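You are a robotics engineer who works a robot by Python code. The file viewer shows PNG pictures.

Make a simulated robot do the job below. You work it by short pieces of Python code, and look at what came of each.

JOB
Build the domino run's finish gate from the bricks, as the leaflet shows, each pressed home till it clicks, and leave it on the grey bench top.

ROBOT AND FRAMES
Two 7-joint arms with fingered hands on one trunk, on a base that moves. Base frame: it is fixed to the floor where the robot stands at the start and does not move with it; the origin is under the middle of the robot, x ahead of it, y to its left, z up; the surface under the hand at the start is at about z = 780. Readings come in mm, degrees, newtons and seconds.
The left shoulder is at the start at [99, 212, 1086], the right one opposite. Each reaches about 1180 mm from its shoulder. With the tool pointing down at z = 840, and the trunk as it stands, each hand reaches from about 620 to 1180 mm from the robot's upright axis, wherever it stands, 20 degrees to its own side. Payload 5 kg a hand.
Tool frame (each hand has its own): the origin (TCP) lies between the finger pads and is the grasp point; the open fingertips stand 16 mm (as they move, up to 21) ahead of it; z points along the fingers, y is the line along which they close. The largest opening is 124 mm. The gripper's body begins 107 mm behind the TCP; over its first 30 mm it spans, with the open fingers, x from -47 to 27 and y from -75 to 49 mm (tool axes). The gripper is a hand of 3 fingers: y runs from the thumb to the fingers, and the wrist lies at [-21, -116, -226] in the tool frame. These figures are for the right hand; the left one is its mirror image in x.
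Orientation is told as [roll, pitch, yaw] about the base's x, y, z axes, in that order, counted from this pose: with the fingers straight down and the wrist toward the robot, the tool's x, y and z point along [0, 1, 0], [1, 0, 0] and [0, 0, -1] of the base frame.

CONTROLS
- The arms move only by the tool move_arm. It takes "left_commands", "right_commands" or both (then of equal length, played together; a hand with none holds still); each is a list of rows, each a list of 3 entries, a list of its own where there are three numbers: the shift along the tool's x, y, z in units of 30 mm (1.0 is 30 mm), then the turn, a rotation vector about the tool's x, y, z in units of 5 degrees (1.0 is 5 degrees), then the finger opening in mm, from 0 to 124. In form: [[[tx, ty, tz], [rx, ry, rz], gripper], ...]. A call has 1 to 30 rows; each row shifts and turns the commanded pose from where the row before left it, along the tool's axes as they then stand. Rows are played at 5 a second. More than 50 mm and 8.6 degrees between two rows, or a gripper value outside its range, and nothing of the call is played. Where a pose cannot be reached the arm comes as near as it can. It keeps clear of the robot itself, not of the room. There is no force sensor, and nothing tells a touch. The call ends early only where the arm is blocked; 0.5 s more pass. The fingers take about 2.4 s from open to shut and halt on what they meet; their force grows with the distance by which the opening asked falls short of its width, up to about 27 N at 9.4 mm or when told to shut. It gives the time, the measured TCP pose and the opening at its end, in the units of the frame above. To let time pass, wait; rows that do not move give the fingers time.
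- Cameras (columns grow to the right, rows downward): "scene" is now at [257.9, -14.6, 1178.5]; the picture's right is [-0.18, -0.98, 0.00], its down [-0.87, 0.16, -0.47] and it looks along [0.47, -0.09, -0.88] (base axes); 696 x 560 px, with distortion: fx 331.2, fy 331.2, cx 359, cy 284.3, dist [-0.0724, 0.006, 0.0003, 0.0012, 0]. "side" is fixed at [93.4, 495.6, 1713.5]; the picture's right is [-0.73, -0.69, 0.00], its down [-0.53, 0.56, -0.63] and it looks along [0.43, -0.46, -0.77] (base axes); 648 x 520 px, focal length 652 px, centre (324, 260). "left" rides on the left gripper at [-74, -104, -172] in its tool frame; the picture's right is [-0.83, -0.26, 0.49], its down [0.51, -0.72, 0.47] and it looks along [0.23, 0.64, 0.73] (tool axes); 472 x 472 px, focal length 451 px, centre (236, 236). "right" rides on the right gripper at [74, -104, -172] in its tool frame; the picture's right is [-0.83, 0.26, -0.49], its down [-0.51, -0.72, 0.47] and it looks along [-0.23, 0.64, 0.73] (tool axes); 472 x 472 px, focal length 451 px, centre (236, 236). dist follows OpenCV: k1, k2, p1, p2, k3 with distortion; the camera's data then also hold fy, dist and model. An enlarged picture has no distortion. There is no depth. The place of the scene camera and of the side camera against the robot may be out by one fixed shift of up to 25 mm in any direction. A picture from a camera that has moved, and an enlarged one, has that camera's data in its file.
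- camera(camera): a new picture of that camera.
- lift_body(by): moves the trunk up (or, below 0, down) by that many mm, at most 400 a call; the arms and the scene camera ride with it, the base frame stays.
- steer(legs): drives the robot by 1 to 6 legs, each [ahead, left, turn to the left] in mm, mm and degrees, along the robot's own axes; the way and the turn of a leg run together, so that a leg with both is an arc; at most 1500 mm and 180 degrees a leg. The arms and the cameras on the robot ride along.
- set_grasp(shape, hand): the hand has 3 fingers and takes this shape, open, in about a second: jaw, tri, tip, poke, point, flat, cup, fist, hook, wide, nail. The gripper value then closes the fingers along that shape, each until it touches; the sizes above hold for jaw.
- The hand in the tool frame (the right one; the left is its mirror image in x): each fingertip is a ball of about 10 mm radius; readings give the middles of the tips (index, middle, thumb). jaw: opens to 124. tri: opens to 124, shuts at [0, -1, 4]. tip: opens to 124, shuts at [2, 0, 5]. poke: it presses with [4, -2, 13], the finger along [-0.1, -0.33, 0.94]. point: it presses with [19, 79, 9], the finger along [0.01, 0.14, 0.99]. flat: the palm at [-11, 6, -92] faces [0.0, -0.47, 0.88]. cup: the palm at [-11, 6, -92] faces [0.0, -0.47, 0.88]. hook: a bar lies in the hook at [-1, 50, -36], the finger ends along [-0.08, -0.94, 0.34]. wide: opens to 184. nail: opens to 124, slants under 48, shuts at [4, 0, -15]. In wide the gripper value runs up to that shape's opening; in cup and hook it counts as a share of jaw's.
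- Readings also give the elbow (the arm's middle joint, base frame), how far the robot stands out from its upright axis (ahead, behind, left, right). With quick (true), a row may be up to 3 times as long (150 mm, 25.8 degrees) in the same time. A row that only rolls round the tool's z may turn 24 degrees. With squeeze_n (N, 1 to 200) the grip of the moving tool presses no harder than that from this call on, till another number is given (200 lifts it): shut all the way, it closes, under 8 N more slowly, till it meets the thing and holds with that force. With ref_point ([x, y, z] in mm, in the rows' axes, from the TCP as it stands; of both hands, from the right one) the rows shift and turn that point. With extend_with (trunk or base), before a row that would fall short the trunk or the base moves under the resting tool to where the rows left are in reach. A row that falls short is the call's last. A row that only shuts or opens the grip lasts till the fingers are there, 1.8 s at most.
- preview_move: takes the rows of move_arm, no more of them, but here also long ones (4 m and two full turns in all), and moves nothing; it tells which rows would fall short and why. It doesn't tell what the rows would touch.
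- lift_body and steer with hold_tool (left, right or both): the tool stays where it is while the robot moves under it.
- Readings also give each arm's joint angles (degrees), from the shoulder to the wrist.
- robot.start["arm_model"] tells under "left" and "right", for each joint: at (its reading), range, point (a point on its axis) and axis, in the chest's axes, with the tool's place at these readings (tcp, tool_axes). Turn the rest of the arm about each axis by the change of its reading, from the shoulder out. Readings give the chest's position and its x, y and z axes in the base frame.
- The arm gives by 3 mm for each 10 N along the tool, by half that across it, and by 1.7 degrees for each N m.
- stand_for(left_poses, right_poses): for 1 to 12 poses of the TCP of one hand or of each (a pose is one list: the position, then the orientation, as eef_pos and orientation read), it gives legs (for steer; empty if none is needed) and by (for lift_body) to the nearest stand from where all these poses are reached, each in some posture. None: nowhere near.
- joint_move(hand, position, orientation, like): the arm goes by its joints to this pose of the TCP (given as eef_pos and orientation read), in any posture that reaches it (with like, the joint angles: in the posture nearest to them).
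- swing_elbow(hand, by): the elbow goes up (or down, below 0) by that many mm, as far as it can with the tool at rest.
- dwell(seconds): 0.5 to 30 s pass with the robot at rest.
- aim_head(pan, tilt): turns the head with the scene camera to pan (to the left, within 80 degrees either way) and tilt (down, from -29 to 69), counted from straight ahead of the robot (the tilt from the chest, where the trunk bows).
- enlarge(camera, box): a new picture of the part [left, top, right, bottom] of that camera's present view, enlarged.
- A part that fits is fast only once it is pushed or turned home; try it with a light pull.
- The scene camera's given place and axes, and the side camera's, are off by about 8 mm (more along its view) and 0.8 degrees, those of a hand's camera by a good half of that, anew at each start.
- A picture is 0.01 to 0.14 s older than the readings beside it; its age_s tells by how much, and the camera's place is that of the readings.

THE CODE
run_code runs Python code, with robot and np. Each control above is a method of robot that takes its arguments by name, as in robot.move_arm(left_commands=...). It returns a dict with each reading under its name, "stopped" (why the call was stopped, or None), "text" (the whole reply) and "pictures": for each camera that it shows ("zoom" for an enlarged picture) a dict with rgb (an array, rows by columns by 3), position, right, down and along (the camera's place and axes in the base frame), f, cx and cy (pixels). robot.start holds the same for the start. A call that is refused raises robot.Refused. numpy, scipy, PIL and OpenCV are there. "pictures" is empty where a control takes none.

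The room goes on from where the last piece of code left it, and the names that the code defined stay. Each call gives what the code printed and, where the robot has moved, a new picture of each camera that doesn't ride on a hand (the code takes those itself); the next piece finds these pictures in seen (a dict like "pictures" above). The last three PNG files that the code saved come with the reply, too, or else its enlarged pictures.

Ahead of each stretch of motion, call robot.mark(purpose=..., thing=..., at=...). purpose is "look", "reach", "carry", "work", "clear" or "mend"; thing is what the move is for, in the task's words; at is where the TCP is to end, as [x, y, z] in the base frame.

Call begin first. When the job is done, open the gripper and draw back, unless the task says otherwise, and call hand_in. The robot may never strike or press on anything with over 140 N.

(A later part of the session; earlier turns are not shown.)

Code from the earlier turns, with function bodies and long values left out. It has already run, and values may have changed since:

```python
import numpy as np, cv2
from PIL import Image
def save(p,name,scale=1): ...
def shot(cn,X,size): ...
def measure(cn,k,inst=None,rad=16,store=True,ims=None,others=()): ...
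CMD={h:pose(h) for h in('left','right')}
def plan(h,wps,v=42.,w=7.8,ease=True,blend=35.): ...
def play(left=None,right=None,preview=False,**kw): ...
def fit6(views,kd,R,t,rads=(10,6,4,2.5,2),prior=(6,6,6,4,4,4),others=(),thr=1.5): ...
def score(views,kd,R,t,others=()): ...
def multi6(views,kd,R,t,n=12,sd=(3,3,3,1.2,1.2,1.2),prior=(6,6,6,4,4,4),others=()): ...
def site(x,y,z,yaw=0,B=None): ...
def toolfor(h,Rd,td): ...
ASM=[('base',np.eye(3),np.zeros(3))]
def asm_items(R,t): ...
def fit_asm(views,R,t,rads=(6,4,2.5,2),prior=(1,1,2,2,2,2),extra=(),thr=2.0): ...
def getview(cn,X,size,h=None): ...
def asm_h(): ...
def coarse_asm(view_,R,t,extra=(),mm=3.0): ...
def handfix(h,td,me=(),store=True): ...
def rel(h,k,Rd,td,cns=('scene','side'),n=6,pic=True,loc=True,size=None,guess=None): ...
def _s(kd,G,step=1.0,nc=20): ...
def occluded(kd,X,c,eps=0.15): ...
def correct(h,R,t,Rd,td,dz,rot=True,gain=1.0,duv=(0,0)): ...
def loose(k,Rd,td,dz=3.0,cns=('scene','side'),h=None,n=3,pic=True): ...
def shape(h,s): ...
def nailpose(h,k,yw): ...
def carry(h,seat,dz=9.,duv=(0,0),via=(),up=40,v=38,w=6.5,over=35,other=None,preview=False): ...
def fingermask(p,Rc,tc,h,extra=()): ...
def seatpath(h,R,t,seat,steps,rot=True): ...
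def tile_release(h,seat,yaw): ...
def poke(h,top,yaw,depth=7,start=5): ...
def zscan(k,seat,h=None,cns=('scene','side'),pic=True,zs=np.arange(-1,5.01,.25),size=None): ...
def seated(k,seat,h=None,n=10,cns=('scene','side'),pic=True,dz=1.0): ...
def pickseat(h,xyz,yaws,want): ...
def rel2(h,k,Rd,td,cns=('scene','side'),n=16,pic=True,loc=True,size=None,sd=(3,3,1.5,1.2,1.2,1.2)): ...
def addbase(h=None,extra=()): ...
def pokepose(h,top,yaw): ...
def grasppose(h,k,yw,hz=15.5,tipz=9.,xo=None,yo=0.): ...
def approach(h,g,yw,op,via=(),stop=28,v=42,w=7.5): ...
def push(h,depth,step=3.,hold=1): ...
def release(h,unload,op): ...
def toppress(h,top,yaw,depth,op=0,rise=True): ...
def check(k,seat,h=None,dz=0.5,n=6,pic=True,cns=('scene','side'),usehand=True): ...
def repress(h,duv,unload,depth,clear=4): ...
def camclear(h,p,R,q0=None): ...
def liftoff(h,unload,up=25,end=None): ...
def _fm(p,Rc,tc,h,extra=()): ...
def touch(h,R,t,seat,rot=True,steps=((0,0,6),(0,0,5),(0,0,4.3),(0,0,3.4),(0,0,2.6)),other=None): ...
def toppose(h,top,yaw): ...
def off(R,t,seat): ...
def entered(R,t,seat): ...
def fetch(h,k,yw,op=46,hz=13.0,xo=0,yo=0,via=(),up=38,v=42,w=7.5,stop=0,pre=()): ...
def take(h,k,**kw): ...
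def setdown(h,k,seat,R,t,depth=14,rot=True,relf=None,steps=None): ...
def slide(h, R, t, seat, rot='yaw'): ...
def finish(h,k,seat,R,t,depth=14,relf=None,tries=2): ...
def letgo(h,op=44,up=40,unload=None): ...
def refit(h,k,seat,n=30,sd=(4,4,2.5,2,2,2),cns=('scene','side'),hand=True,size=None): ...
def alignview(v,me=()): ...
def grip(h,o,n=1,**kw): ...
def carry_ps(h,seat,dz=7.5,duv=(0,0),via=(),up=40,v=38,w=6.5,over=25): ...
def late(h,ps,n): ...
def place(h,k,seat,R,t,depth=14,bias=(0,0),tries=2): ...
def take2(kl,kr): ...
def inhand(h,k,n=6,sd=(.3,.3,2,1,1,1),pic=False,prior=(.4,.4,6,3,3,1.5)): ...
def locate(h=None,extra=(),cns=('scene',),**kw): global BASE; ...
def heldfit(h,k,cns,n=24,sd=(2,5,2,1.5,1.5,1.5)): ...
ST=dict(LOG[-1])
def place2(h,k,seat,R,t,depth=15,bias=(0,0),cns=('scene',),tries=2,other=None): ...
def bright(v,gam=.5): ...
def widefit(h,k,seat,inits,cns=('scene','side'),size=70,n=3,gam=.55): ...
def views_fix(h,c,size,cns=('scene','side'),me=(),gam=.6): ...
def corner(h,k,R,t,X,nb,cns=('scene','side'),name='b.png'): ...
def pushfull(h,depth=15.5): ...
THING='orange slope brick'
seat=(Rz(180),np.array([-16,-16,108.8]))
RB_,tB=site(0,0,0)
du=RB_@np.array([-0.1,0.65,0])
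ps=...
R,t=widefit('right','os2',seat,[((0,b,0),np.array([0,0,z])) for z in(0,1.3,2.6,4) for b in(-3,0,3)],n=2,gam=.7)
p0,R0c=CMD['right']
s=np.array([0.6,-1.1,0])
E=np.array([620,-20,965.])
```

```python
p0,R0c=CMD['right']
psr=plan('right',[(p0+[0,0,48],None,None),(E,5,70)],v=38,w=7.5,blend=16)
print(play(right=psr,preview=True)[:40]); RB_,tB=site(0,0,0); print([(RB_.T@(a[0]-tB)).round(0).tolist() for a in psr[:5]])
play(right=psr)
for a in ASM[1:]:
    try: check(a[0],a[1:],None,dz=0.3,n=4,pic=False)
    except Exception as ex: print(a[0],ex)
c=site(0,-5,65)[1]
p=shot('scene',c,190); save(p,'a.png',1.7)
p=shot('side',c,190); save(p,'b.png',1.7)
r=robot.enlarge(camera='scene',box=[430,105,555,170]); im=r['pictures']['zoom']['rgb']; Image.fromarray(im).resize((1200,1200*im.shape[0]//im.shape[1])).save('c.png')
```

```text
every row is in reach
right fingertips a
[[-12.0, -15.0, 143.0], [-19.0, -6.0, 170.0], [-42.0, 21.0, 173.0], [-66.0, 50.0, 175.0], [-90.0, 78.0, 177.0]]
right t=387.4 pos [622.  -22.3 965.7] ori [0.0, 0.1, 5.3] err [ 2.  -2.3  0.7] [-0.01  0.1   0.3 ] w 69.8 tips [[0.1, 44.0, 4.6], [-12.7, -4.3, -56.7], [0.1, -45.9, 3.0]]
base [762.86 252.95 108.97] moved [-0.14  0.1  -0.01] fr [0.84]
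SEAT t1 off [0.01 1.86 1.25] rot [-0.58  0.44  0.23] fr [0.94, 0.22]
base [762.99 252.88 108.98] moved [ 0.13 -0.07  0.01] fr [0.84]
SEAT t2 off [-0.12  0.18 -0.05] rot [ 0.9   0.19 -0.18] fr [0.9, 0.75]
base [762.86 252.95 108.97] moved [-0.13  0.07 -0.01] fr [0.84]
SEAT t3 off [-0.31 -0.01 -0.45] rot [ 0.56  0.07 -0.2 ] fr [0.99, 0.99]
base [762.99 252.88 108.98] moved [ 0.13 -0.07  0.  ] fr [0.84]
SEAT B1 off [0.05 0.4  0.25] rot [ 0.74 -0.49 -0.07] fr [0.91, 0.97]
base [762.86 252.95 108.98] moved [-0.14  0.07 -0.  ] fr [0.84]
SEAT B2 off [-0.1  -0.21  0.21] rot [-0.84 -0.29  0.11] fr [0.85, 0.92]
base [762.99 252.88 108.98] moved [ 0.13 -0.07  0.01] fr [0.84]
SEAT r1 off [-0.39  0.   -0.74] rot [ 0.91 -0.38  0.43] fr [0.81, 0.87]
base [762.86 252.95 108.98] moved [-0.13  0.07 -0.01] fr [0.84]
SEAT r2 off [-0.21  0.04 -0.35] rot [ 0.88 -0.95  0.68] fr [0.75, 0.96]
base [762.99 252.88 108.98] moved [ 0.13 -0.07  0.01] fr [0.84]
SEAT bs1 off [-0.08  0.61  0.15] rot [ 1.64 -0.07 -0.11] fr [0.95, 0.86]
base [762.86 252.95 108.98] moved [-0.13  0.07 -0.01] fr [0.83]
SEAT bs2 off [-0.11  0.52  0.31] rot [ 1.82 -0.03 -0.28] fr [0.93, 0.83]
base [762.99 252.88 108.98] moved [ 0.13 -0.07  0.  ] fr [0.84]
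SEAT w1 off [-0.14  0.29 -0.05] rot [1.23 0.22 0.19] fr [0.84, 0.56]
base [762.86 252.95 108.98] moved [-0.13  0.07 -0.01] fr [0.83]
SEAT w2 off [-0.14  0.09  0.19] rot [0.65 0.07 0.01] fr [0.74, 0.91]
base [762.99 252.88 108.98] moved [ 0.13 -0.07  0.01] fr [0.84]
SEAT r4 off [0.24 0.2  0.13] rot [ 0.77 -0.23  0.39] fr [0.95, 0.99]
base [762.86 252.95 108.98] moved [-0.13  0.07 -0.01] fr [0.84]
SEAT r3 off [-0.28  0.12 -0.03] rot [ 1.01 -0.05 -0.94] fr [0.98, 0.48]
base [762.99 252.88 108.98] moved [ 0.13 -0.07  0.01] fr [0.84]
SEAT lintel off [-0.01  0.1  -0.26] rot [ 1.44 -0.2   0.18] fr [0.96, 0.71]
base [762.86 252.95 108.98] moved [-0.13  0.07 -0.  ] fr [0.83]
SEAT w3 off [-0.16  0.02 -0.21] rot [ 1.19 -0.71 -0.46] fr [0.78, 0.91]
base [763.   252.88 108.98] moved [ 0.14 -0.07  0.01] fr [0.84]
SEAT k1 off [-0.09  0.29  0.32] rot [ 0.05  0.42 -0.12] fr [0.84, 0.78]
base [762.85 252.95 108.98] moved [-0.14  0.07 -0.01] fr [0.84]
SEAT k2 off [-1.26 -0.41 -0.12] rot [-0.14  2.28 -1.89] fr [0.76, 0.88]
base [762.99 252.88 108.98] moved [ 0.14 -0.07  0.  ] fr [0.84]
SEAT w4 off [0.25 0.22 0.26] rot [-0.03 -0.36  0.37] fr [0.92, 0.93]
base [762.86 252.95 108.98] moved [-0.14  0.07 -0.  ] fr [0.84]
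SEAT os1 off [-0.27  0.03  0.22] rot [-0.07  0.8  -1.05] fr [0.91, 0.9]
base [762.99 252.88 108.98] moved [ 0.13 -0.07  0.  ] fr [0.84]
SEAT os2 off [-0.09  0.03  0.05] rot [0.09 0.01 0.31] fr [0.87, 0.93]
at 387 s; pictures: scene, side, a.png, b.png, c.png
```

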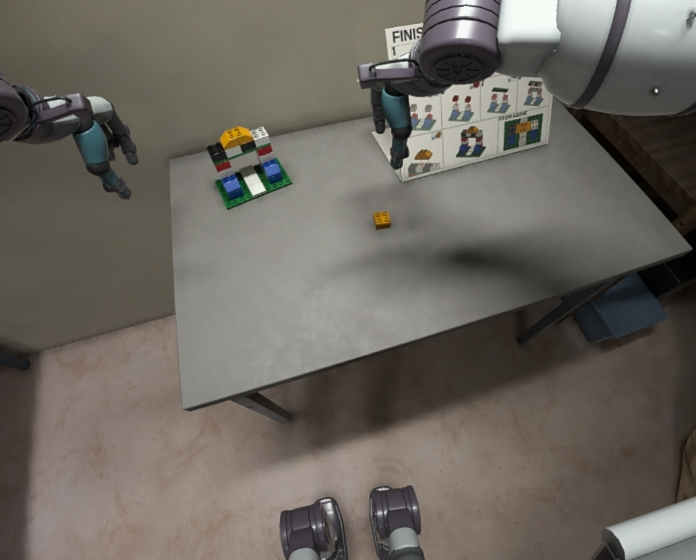

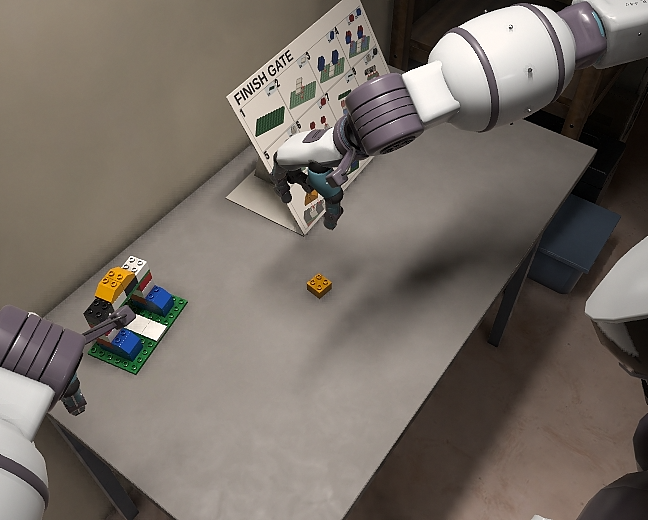

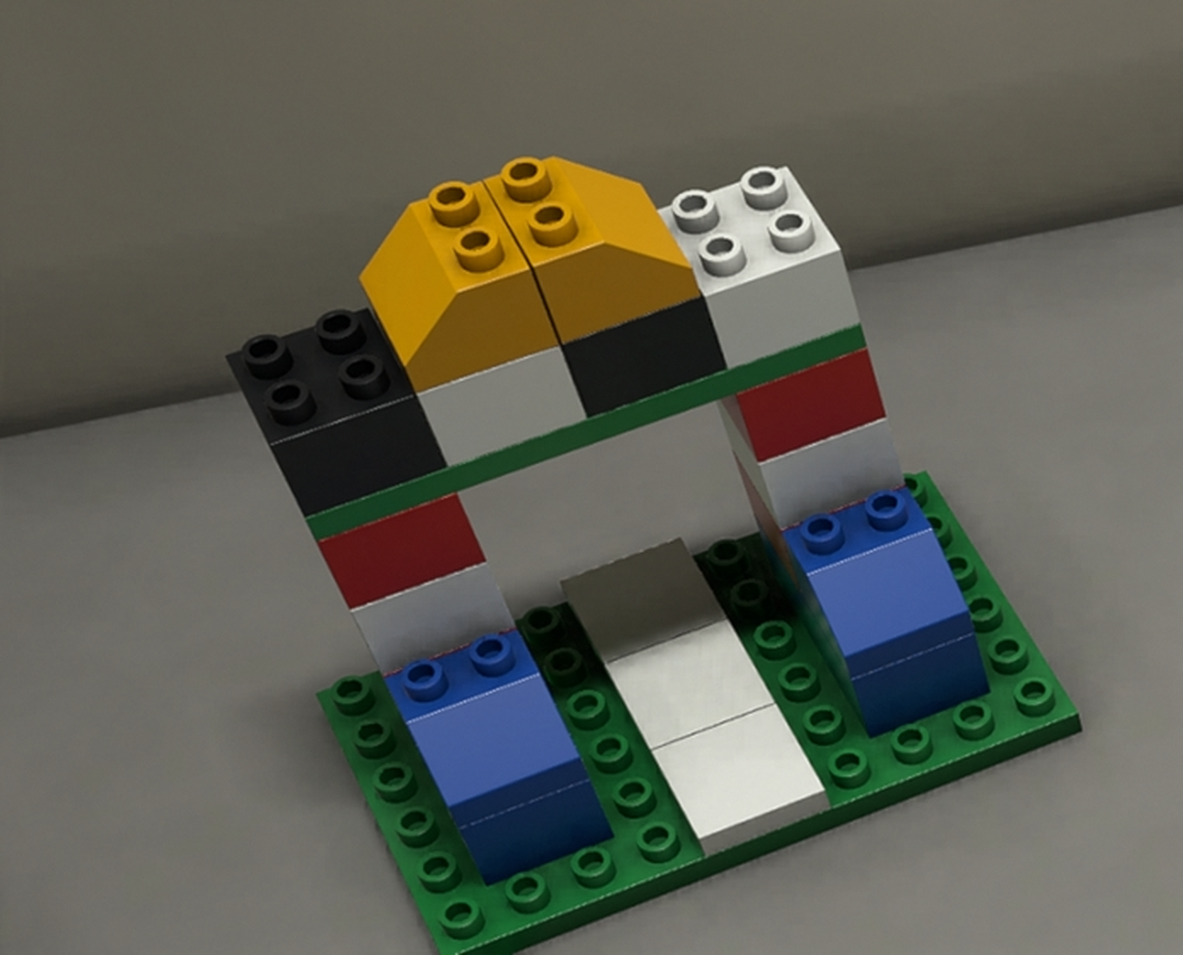

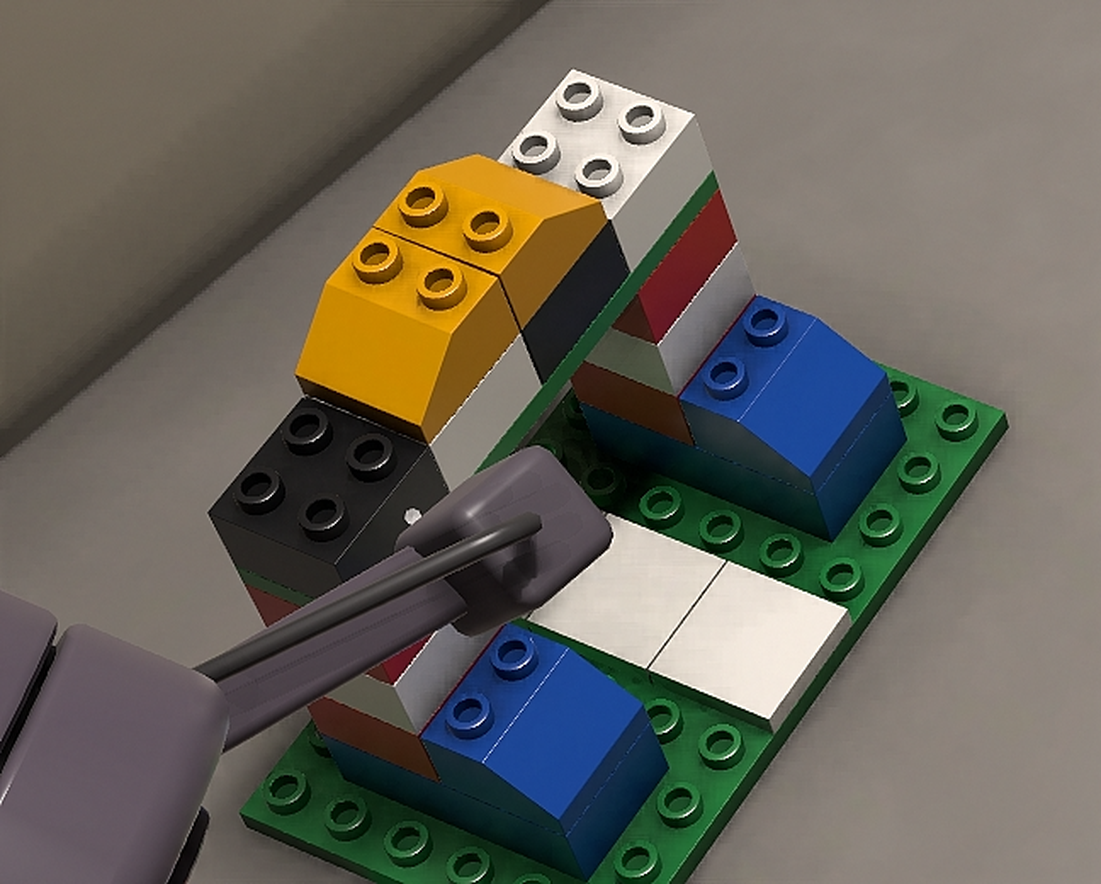

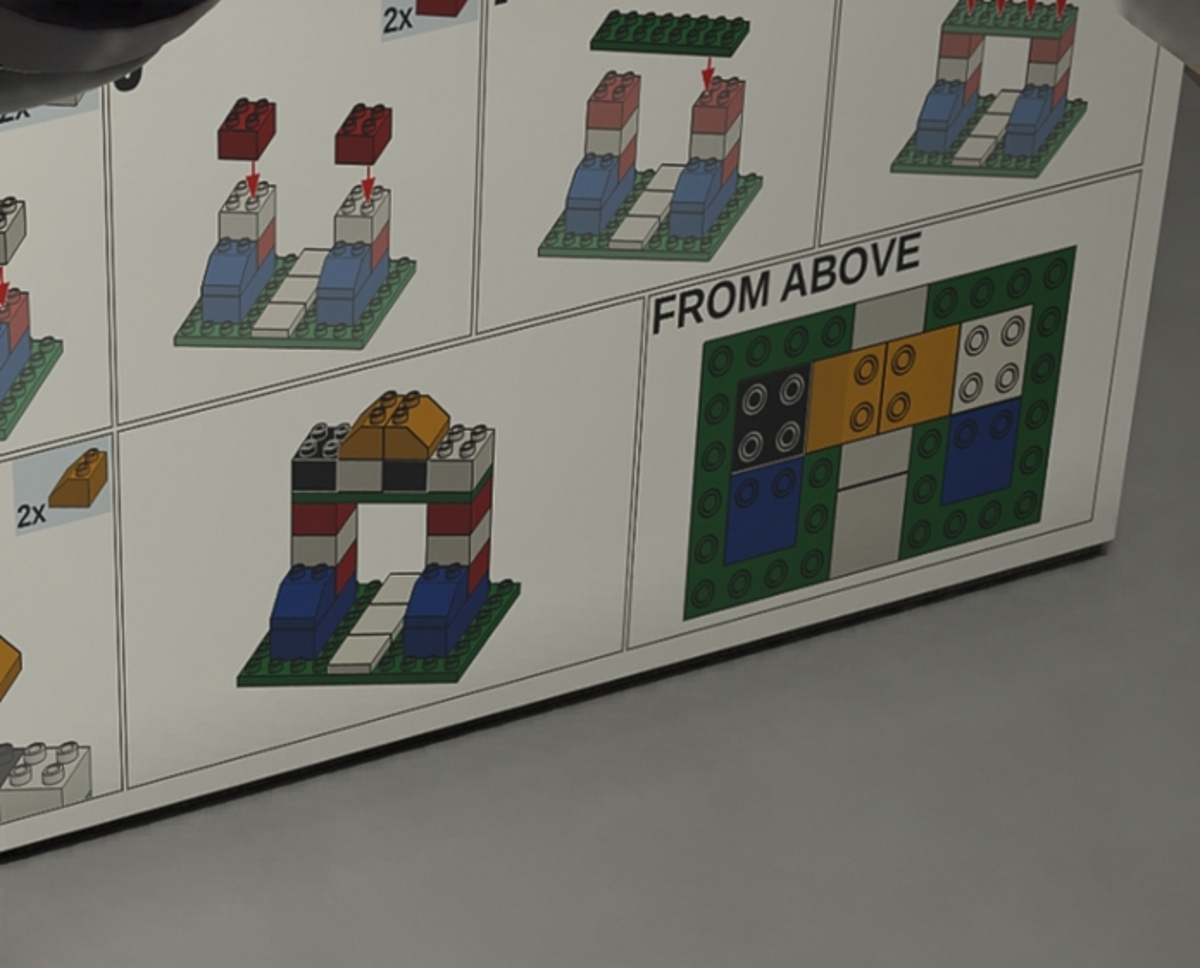

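```python
ims=[]
for X in[(0,-10,12),(0,-10,100),(48,0,55),(-48,0,55)]:
    p=shot('scene',site(*X)[1],80); im=(255*(p['rgb']/255.)**.7).astype(np.uint8); ims.append(im)
Image.fromarray(np.vstack([np.hstack(ims[:2]),np.hstack(ims[2:])])).save('a.png')
RB_,tB=site(0,0,0); items=asm_items(RB_,tB)
for k in('t1','t2','t3','k2'):
    i=[j for j,a in enumerate(ASM) if a[0]==k][0]; kd,R,t=items[i][:3]; oth=items[:i]+items[i+1:]
    V=[getview('scene',t+[0,0,5],65,None)]
    R2,t2,info=fit6(V,kd,R,t,prior=(1,1,.05,.05,.05,3),others=oth,rads=(4,2.5,2))
    print(k,(RB_.T@(t2-t)).round(2),info['fr'])
x=measure('scene','o',store=False); x=measure('side','o',store=False)
```

```text
t1 [-0.01  0.   -0.37] [0.95]
t2 [-0.03  0.   -0.27] [0.79]
t3 [-0.04  0.01  0.28] [0.85]
k2 [ 0.01 -0.    0.24] [0.76]
scene o score 9.2 d [-0.03 -0.05 -0.09] dz -2.4 e 0.25 fr 0.98
side o score 9.0 d [ 0.04 -0.06  0.01] dz -5.8 e 0.23 fr 0.92
at 387 s; pictures: a.png
```

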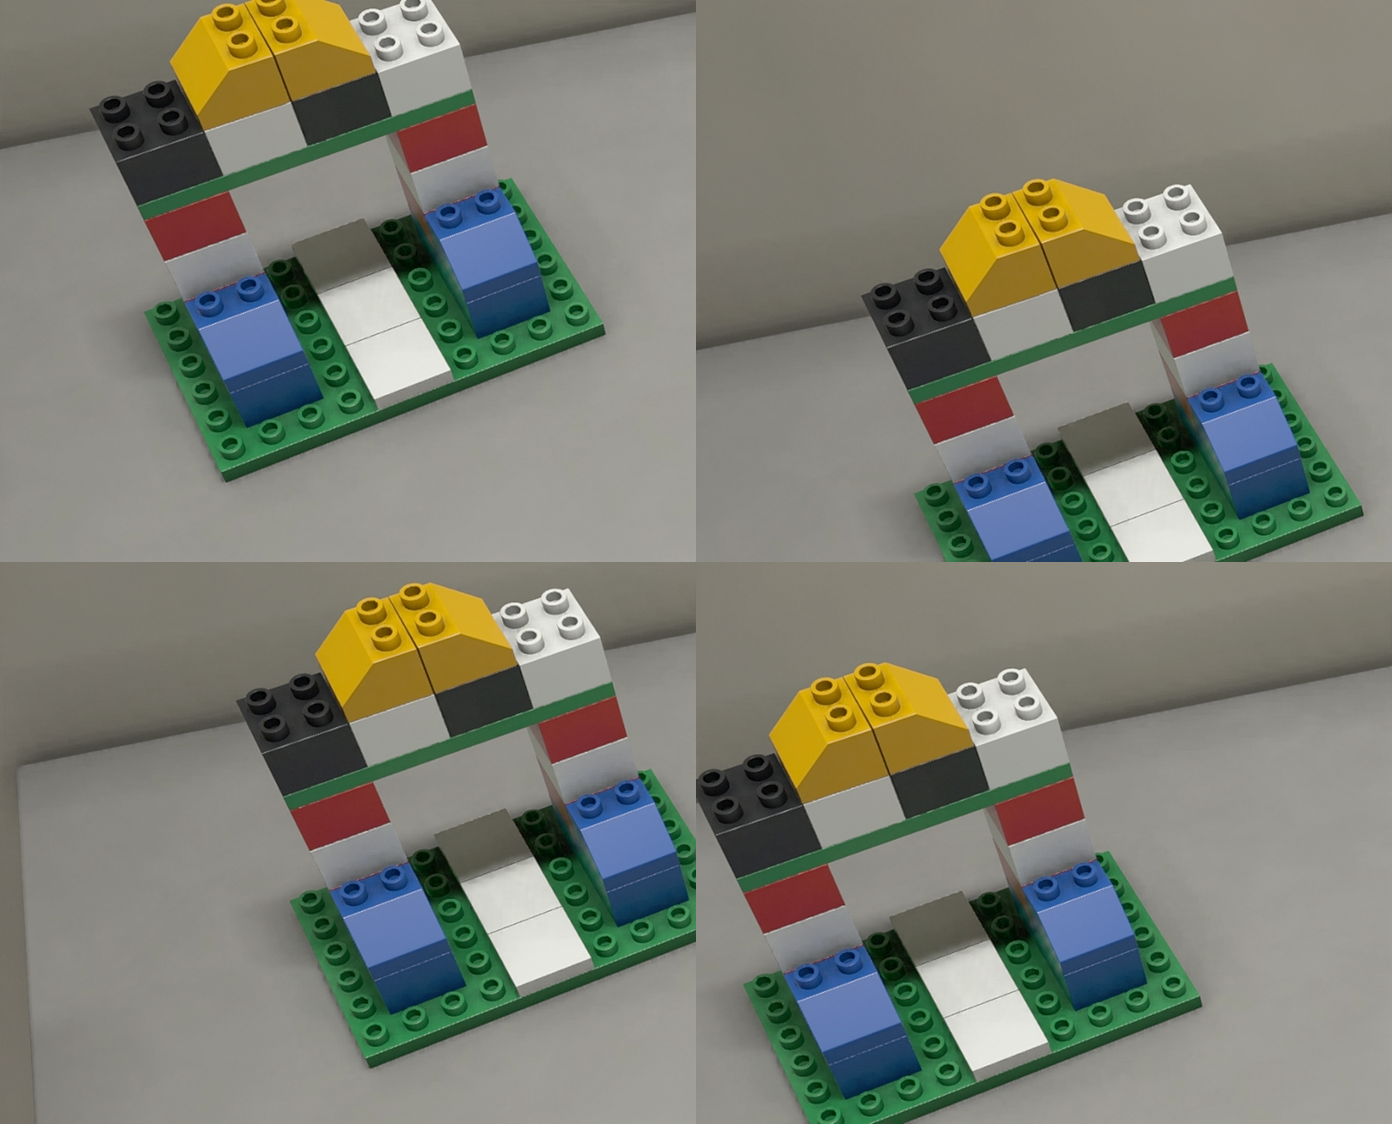

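Request:
hand_in()

```text
Handed in.
```

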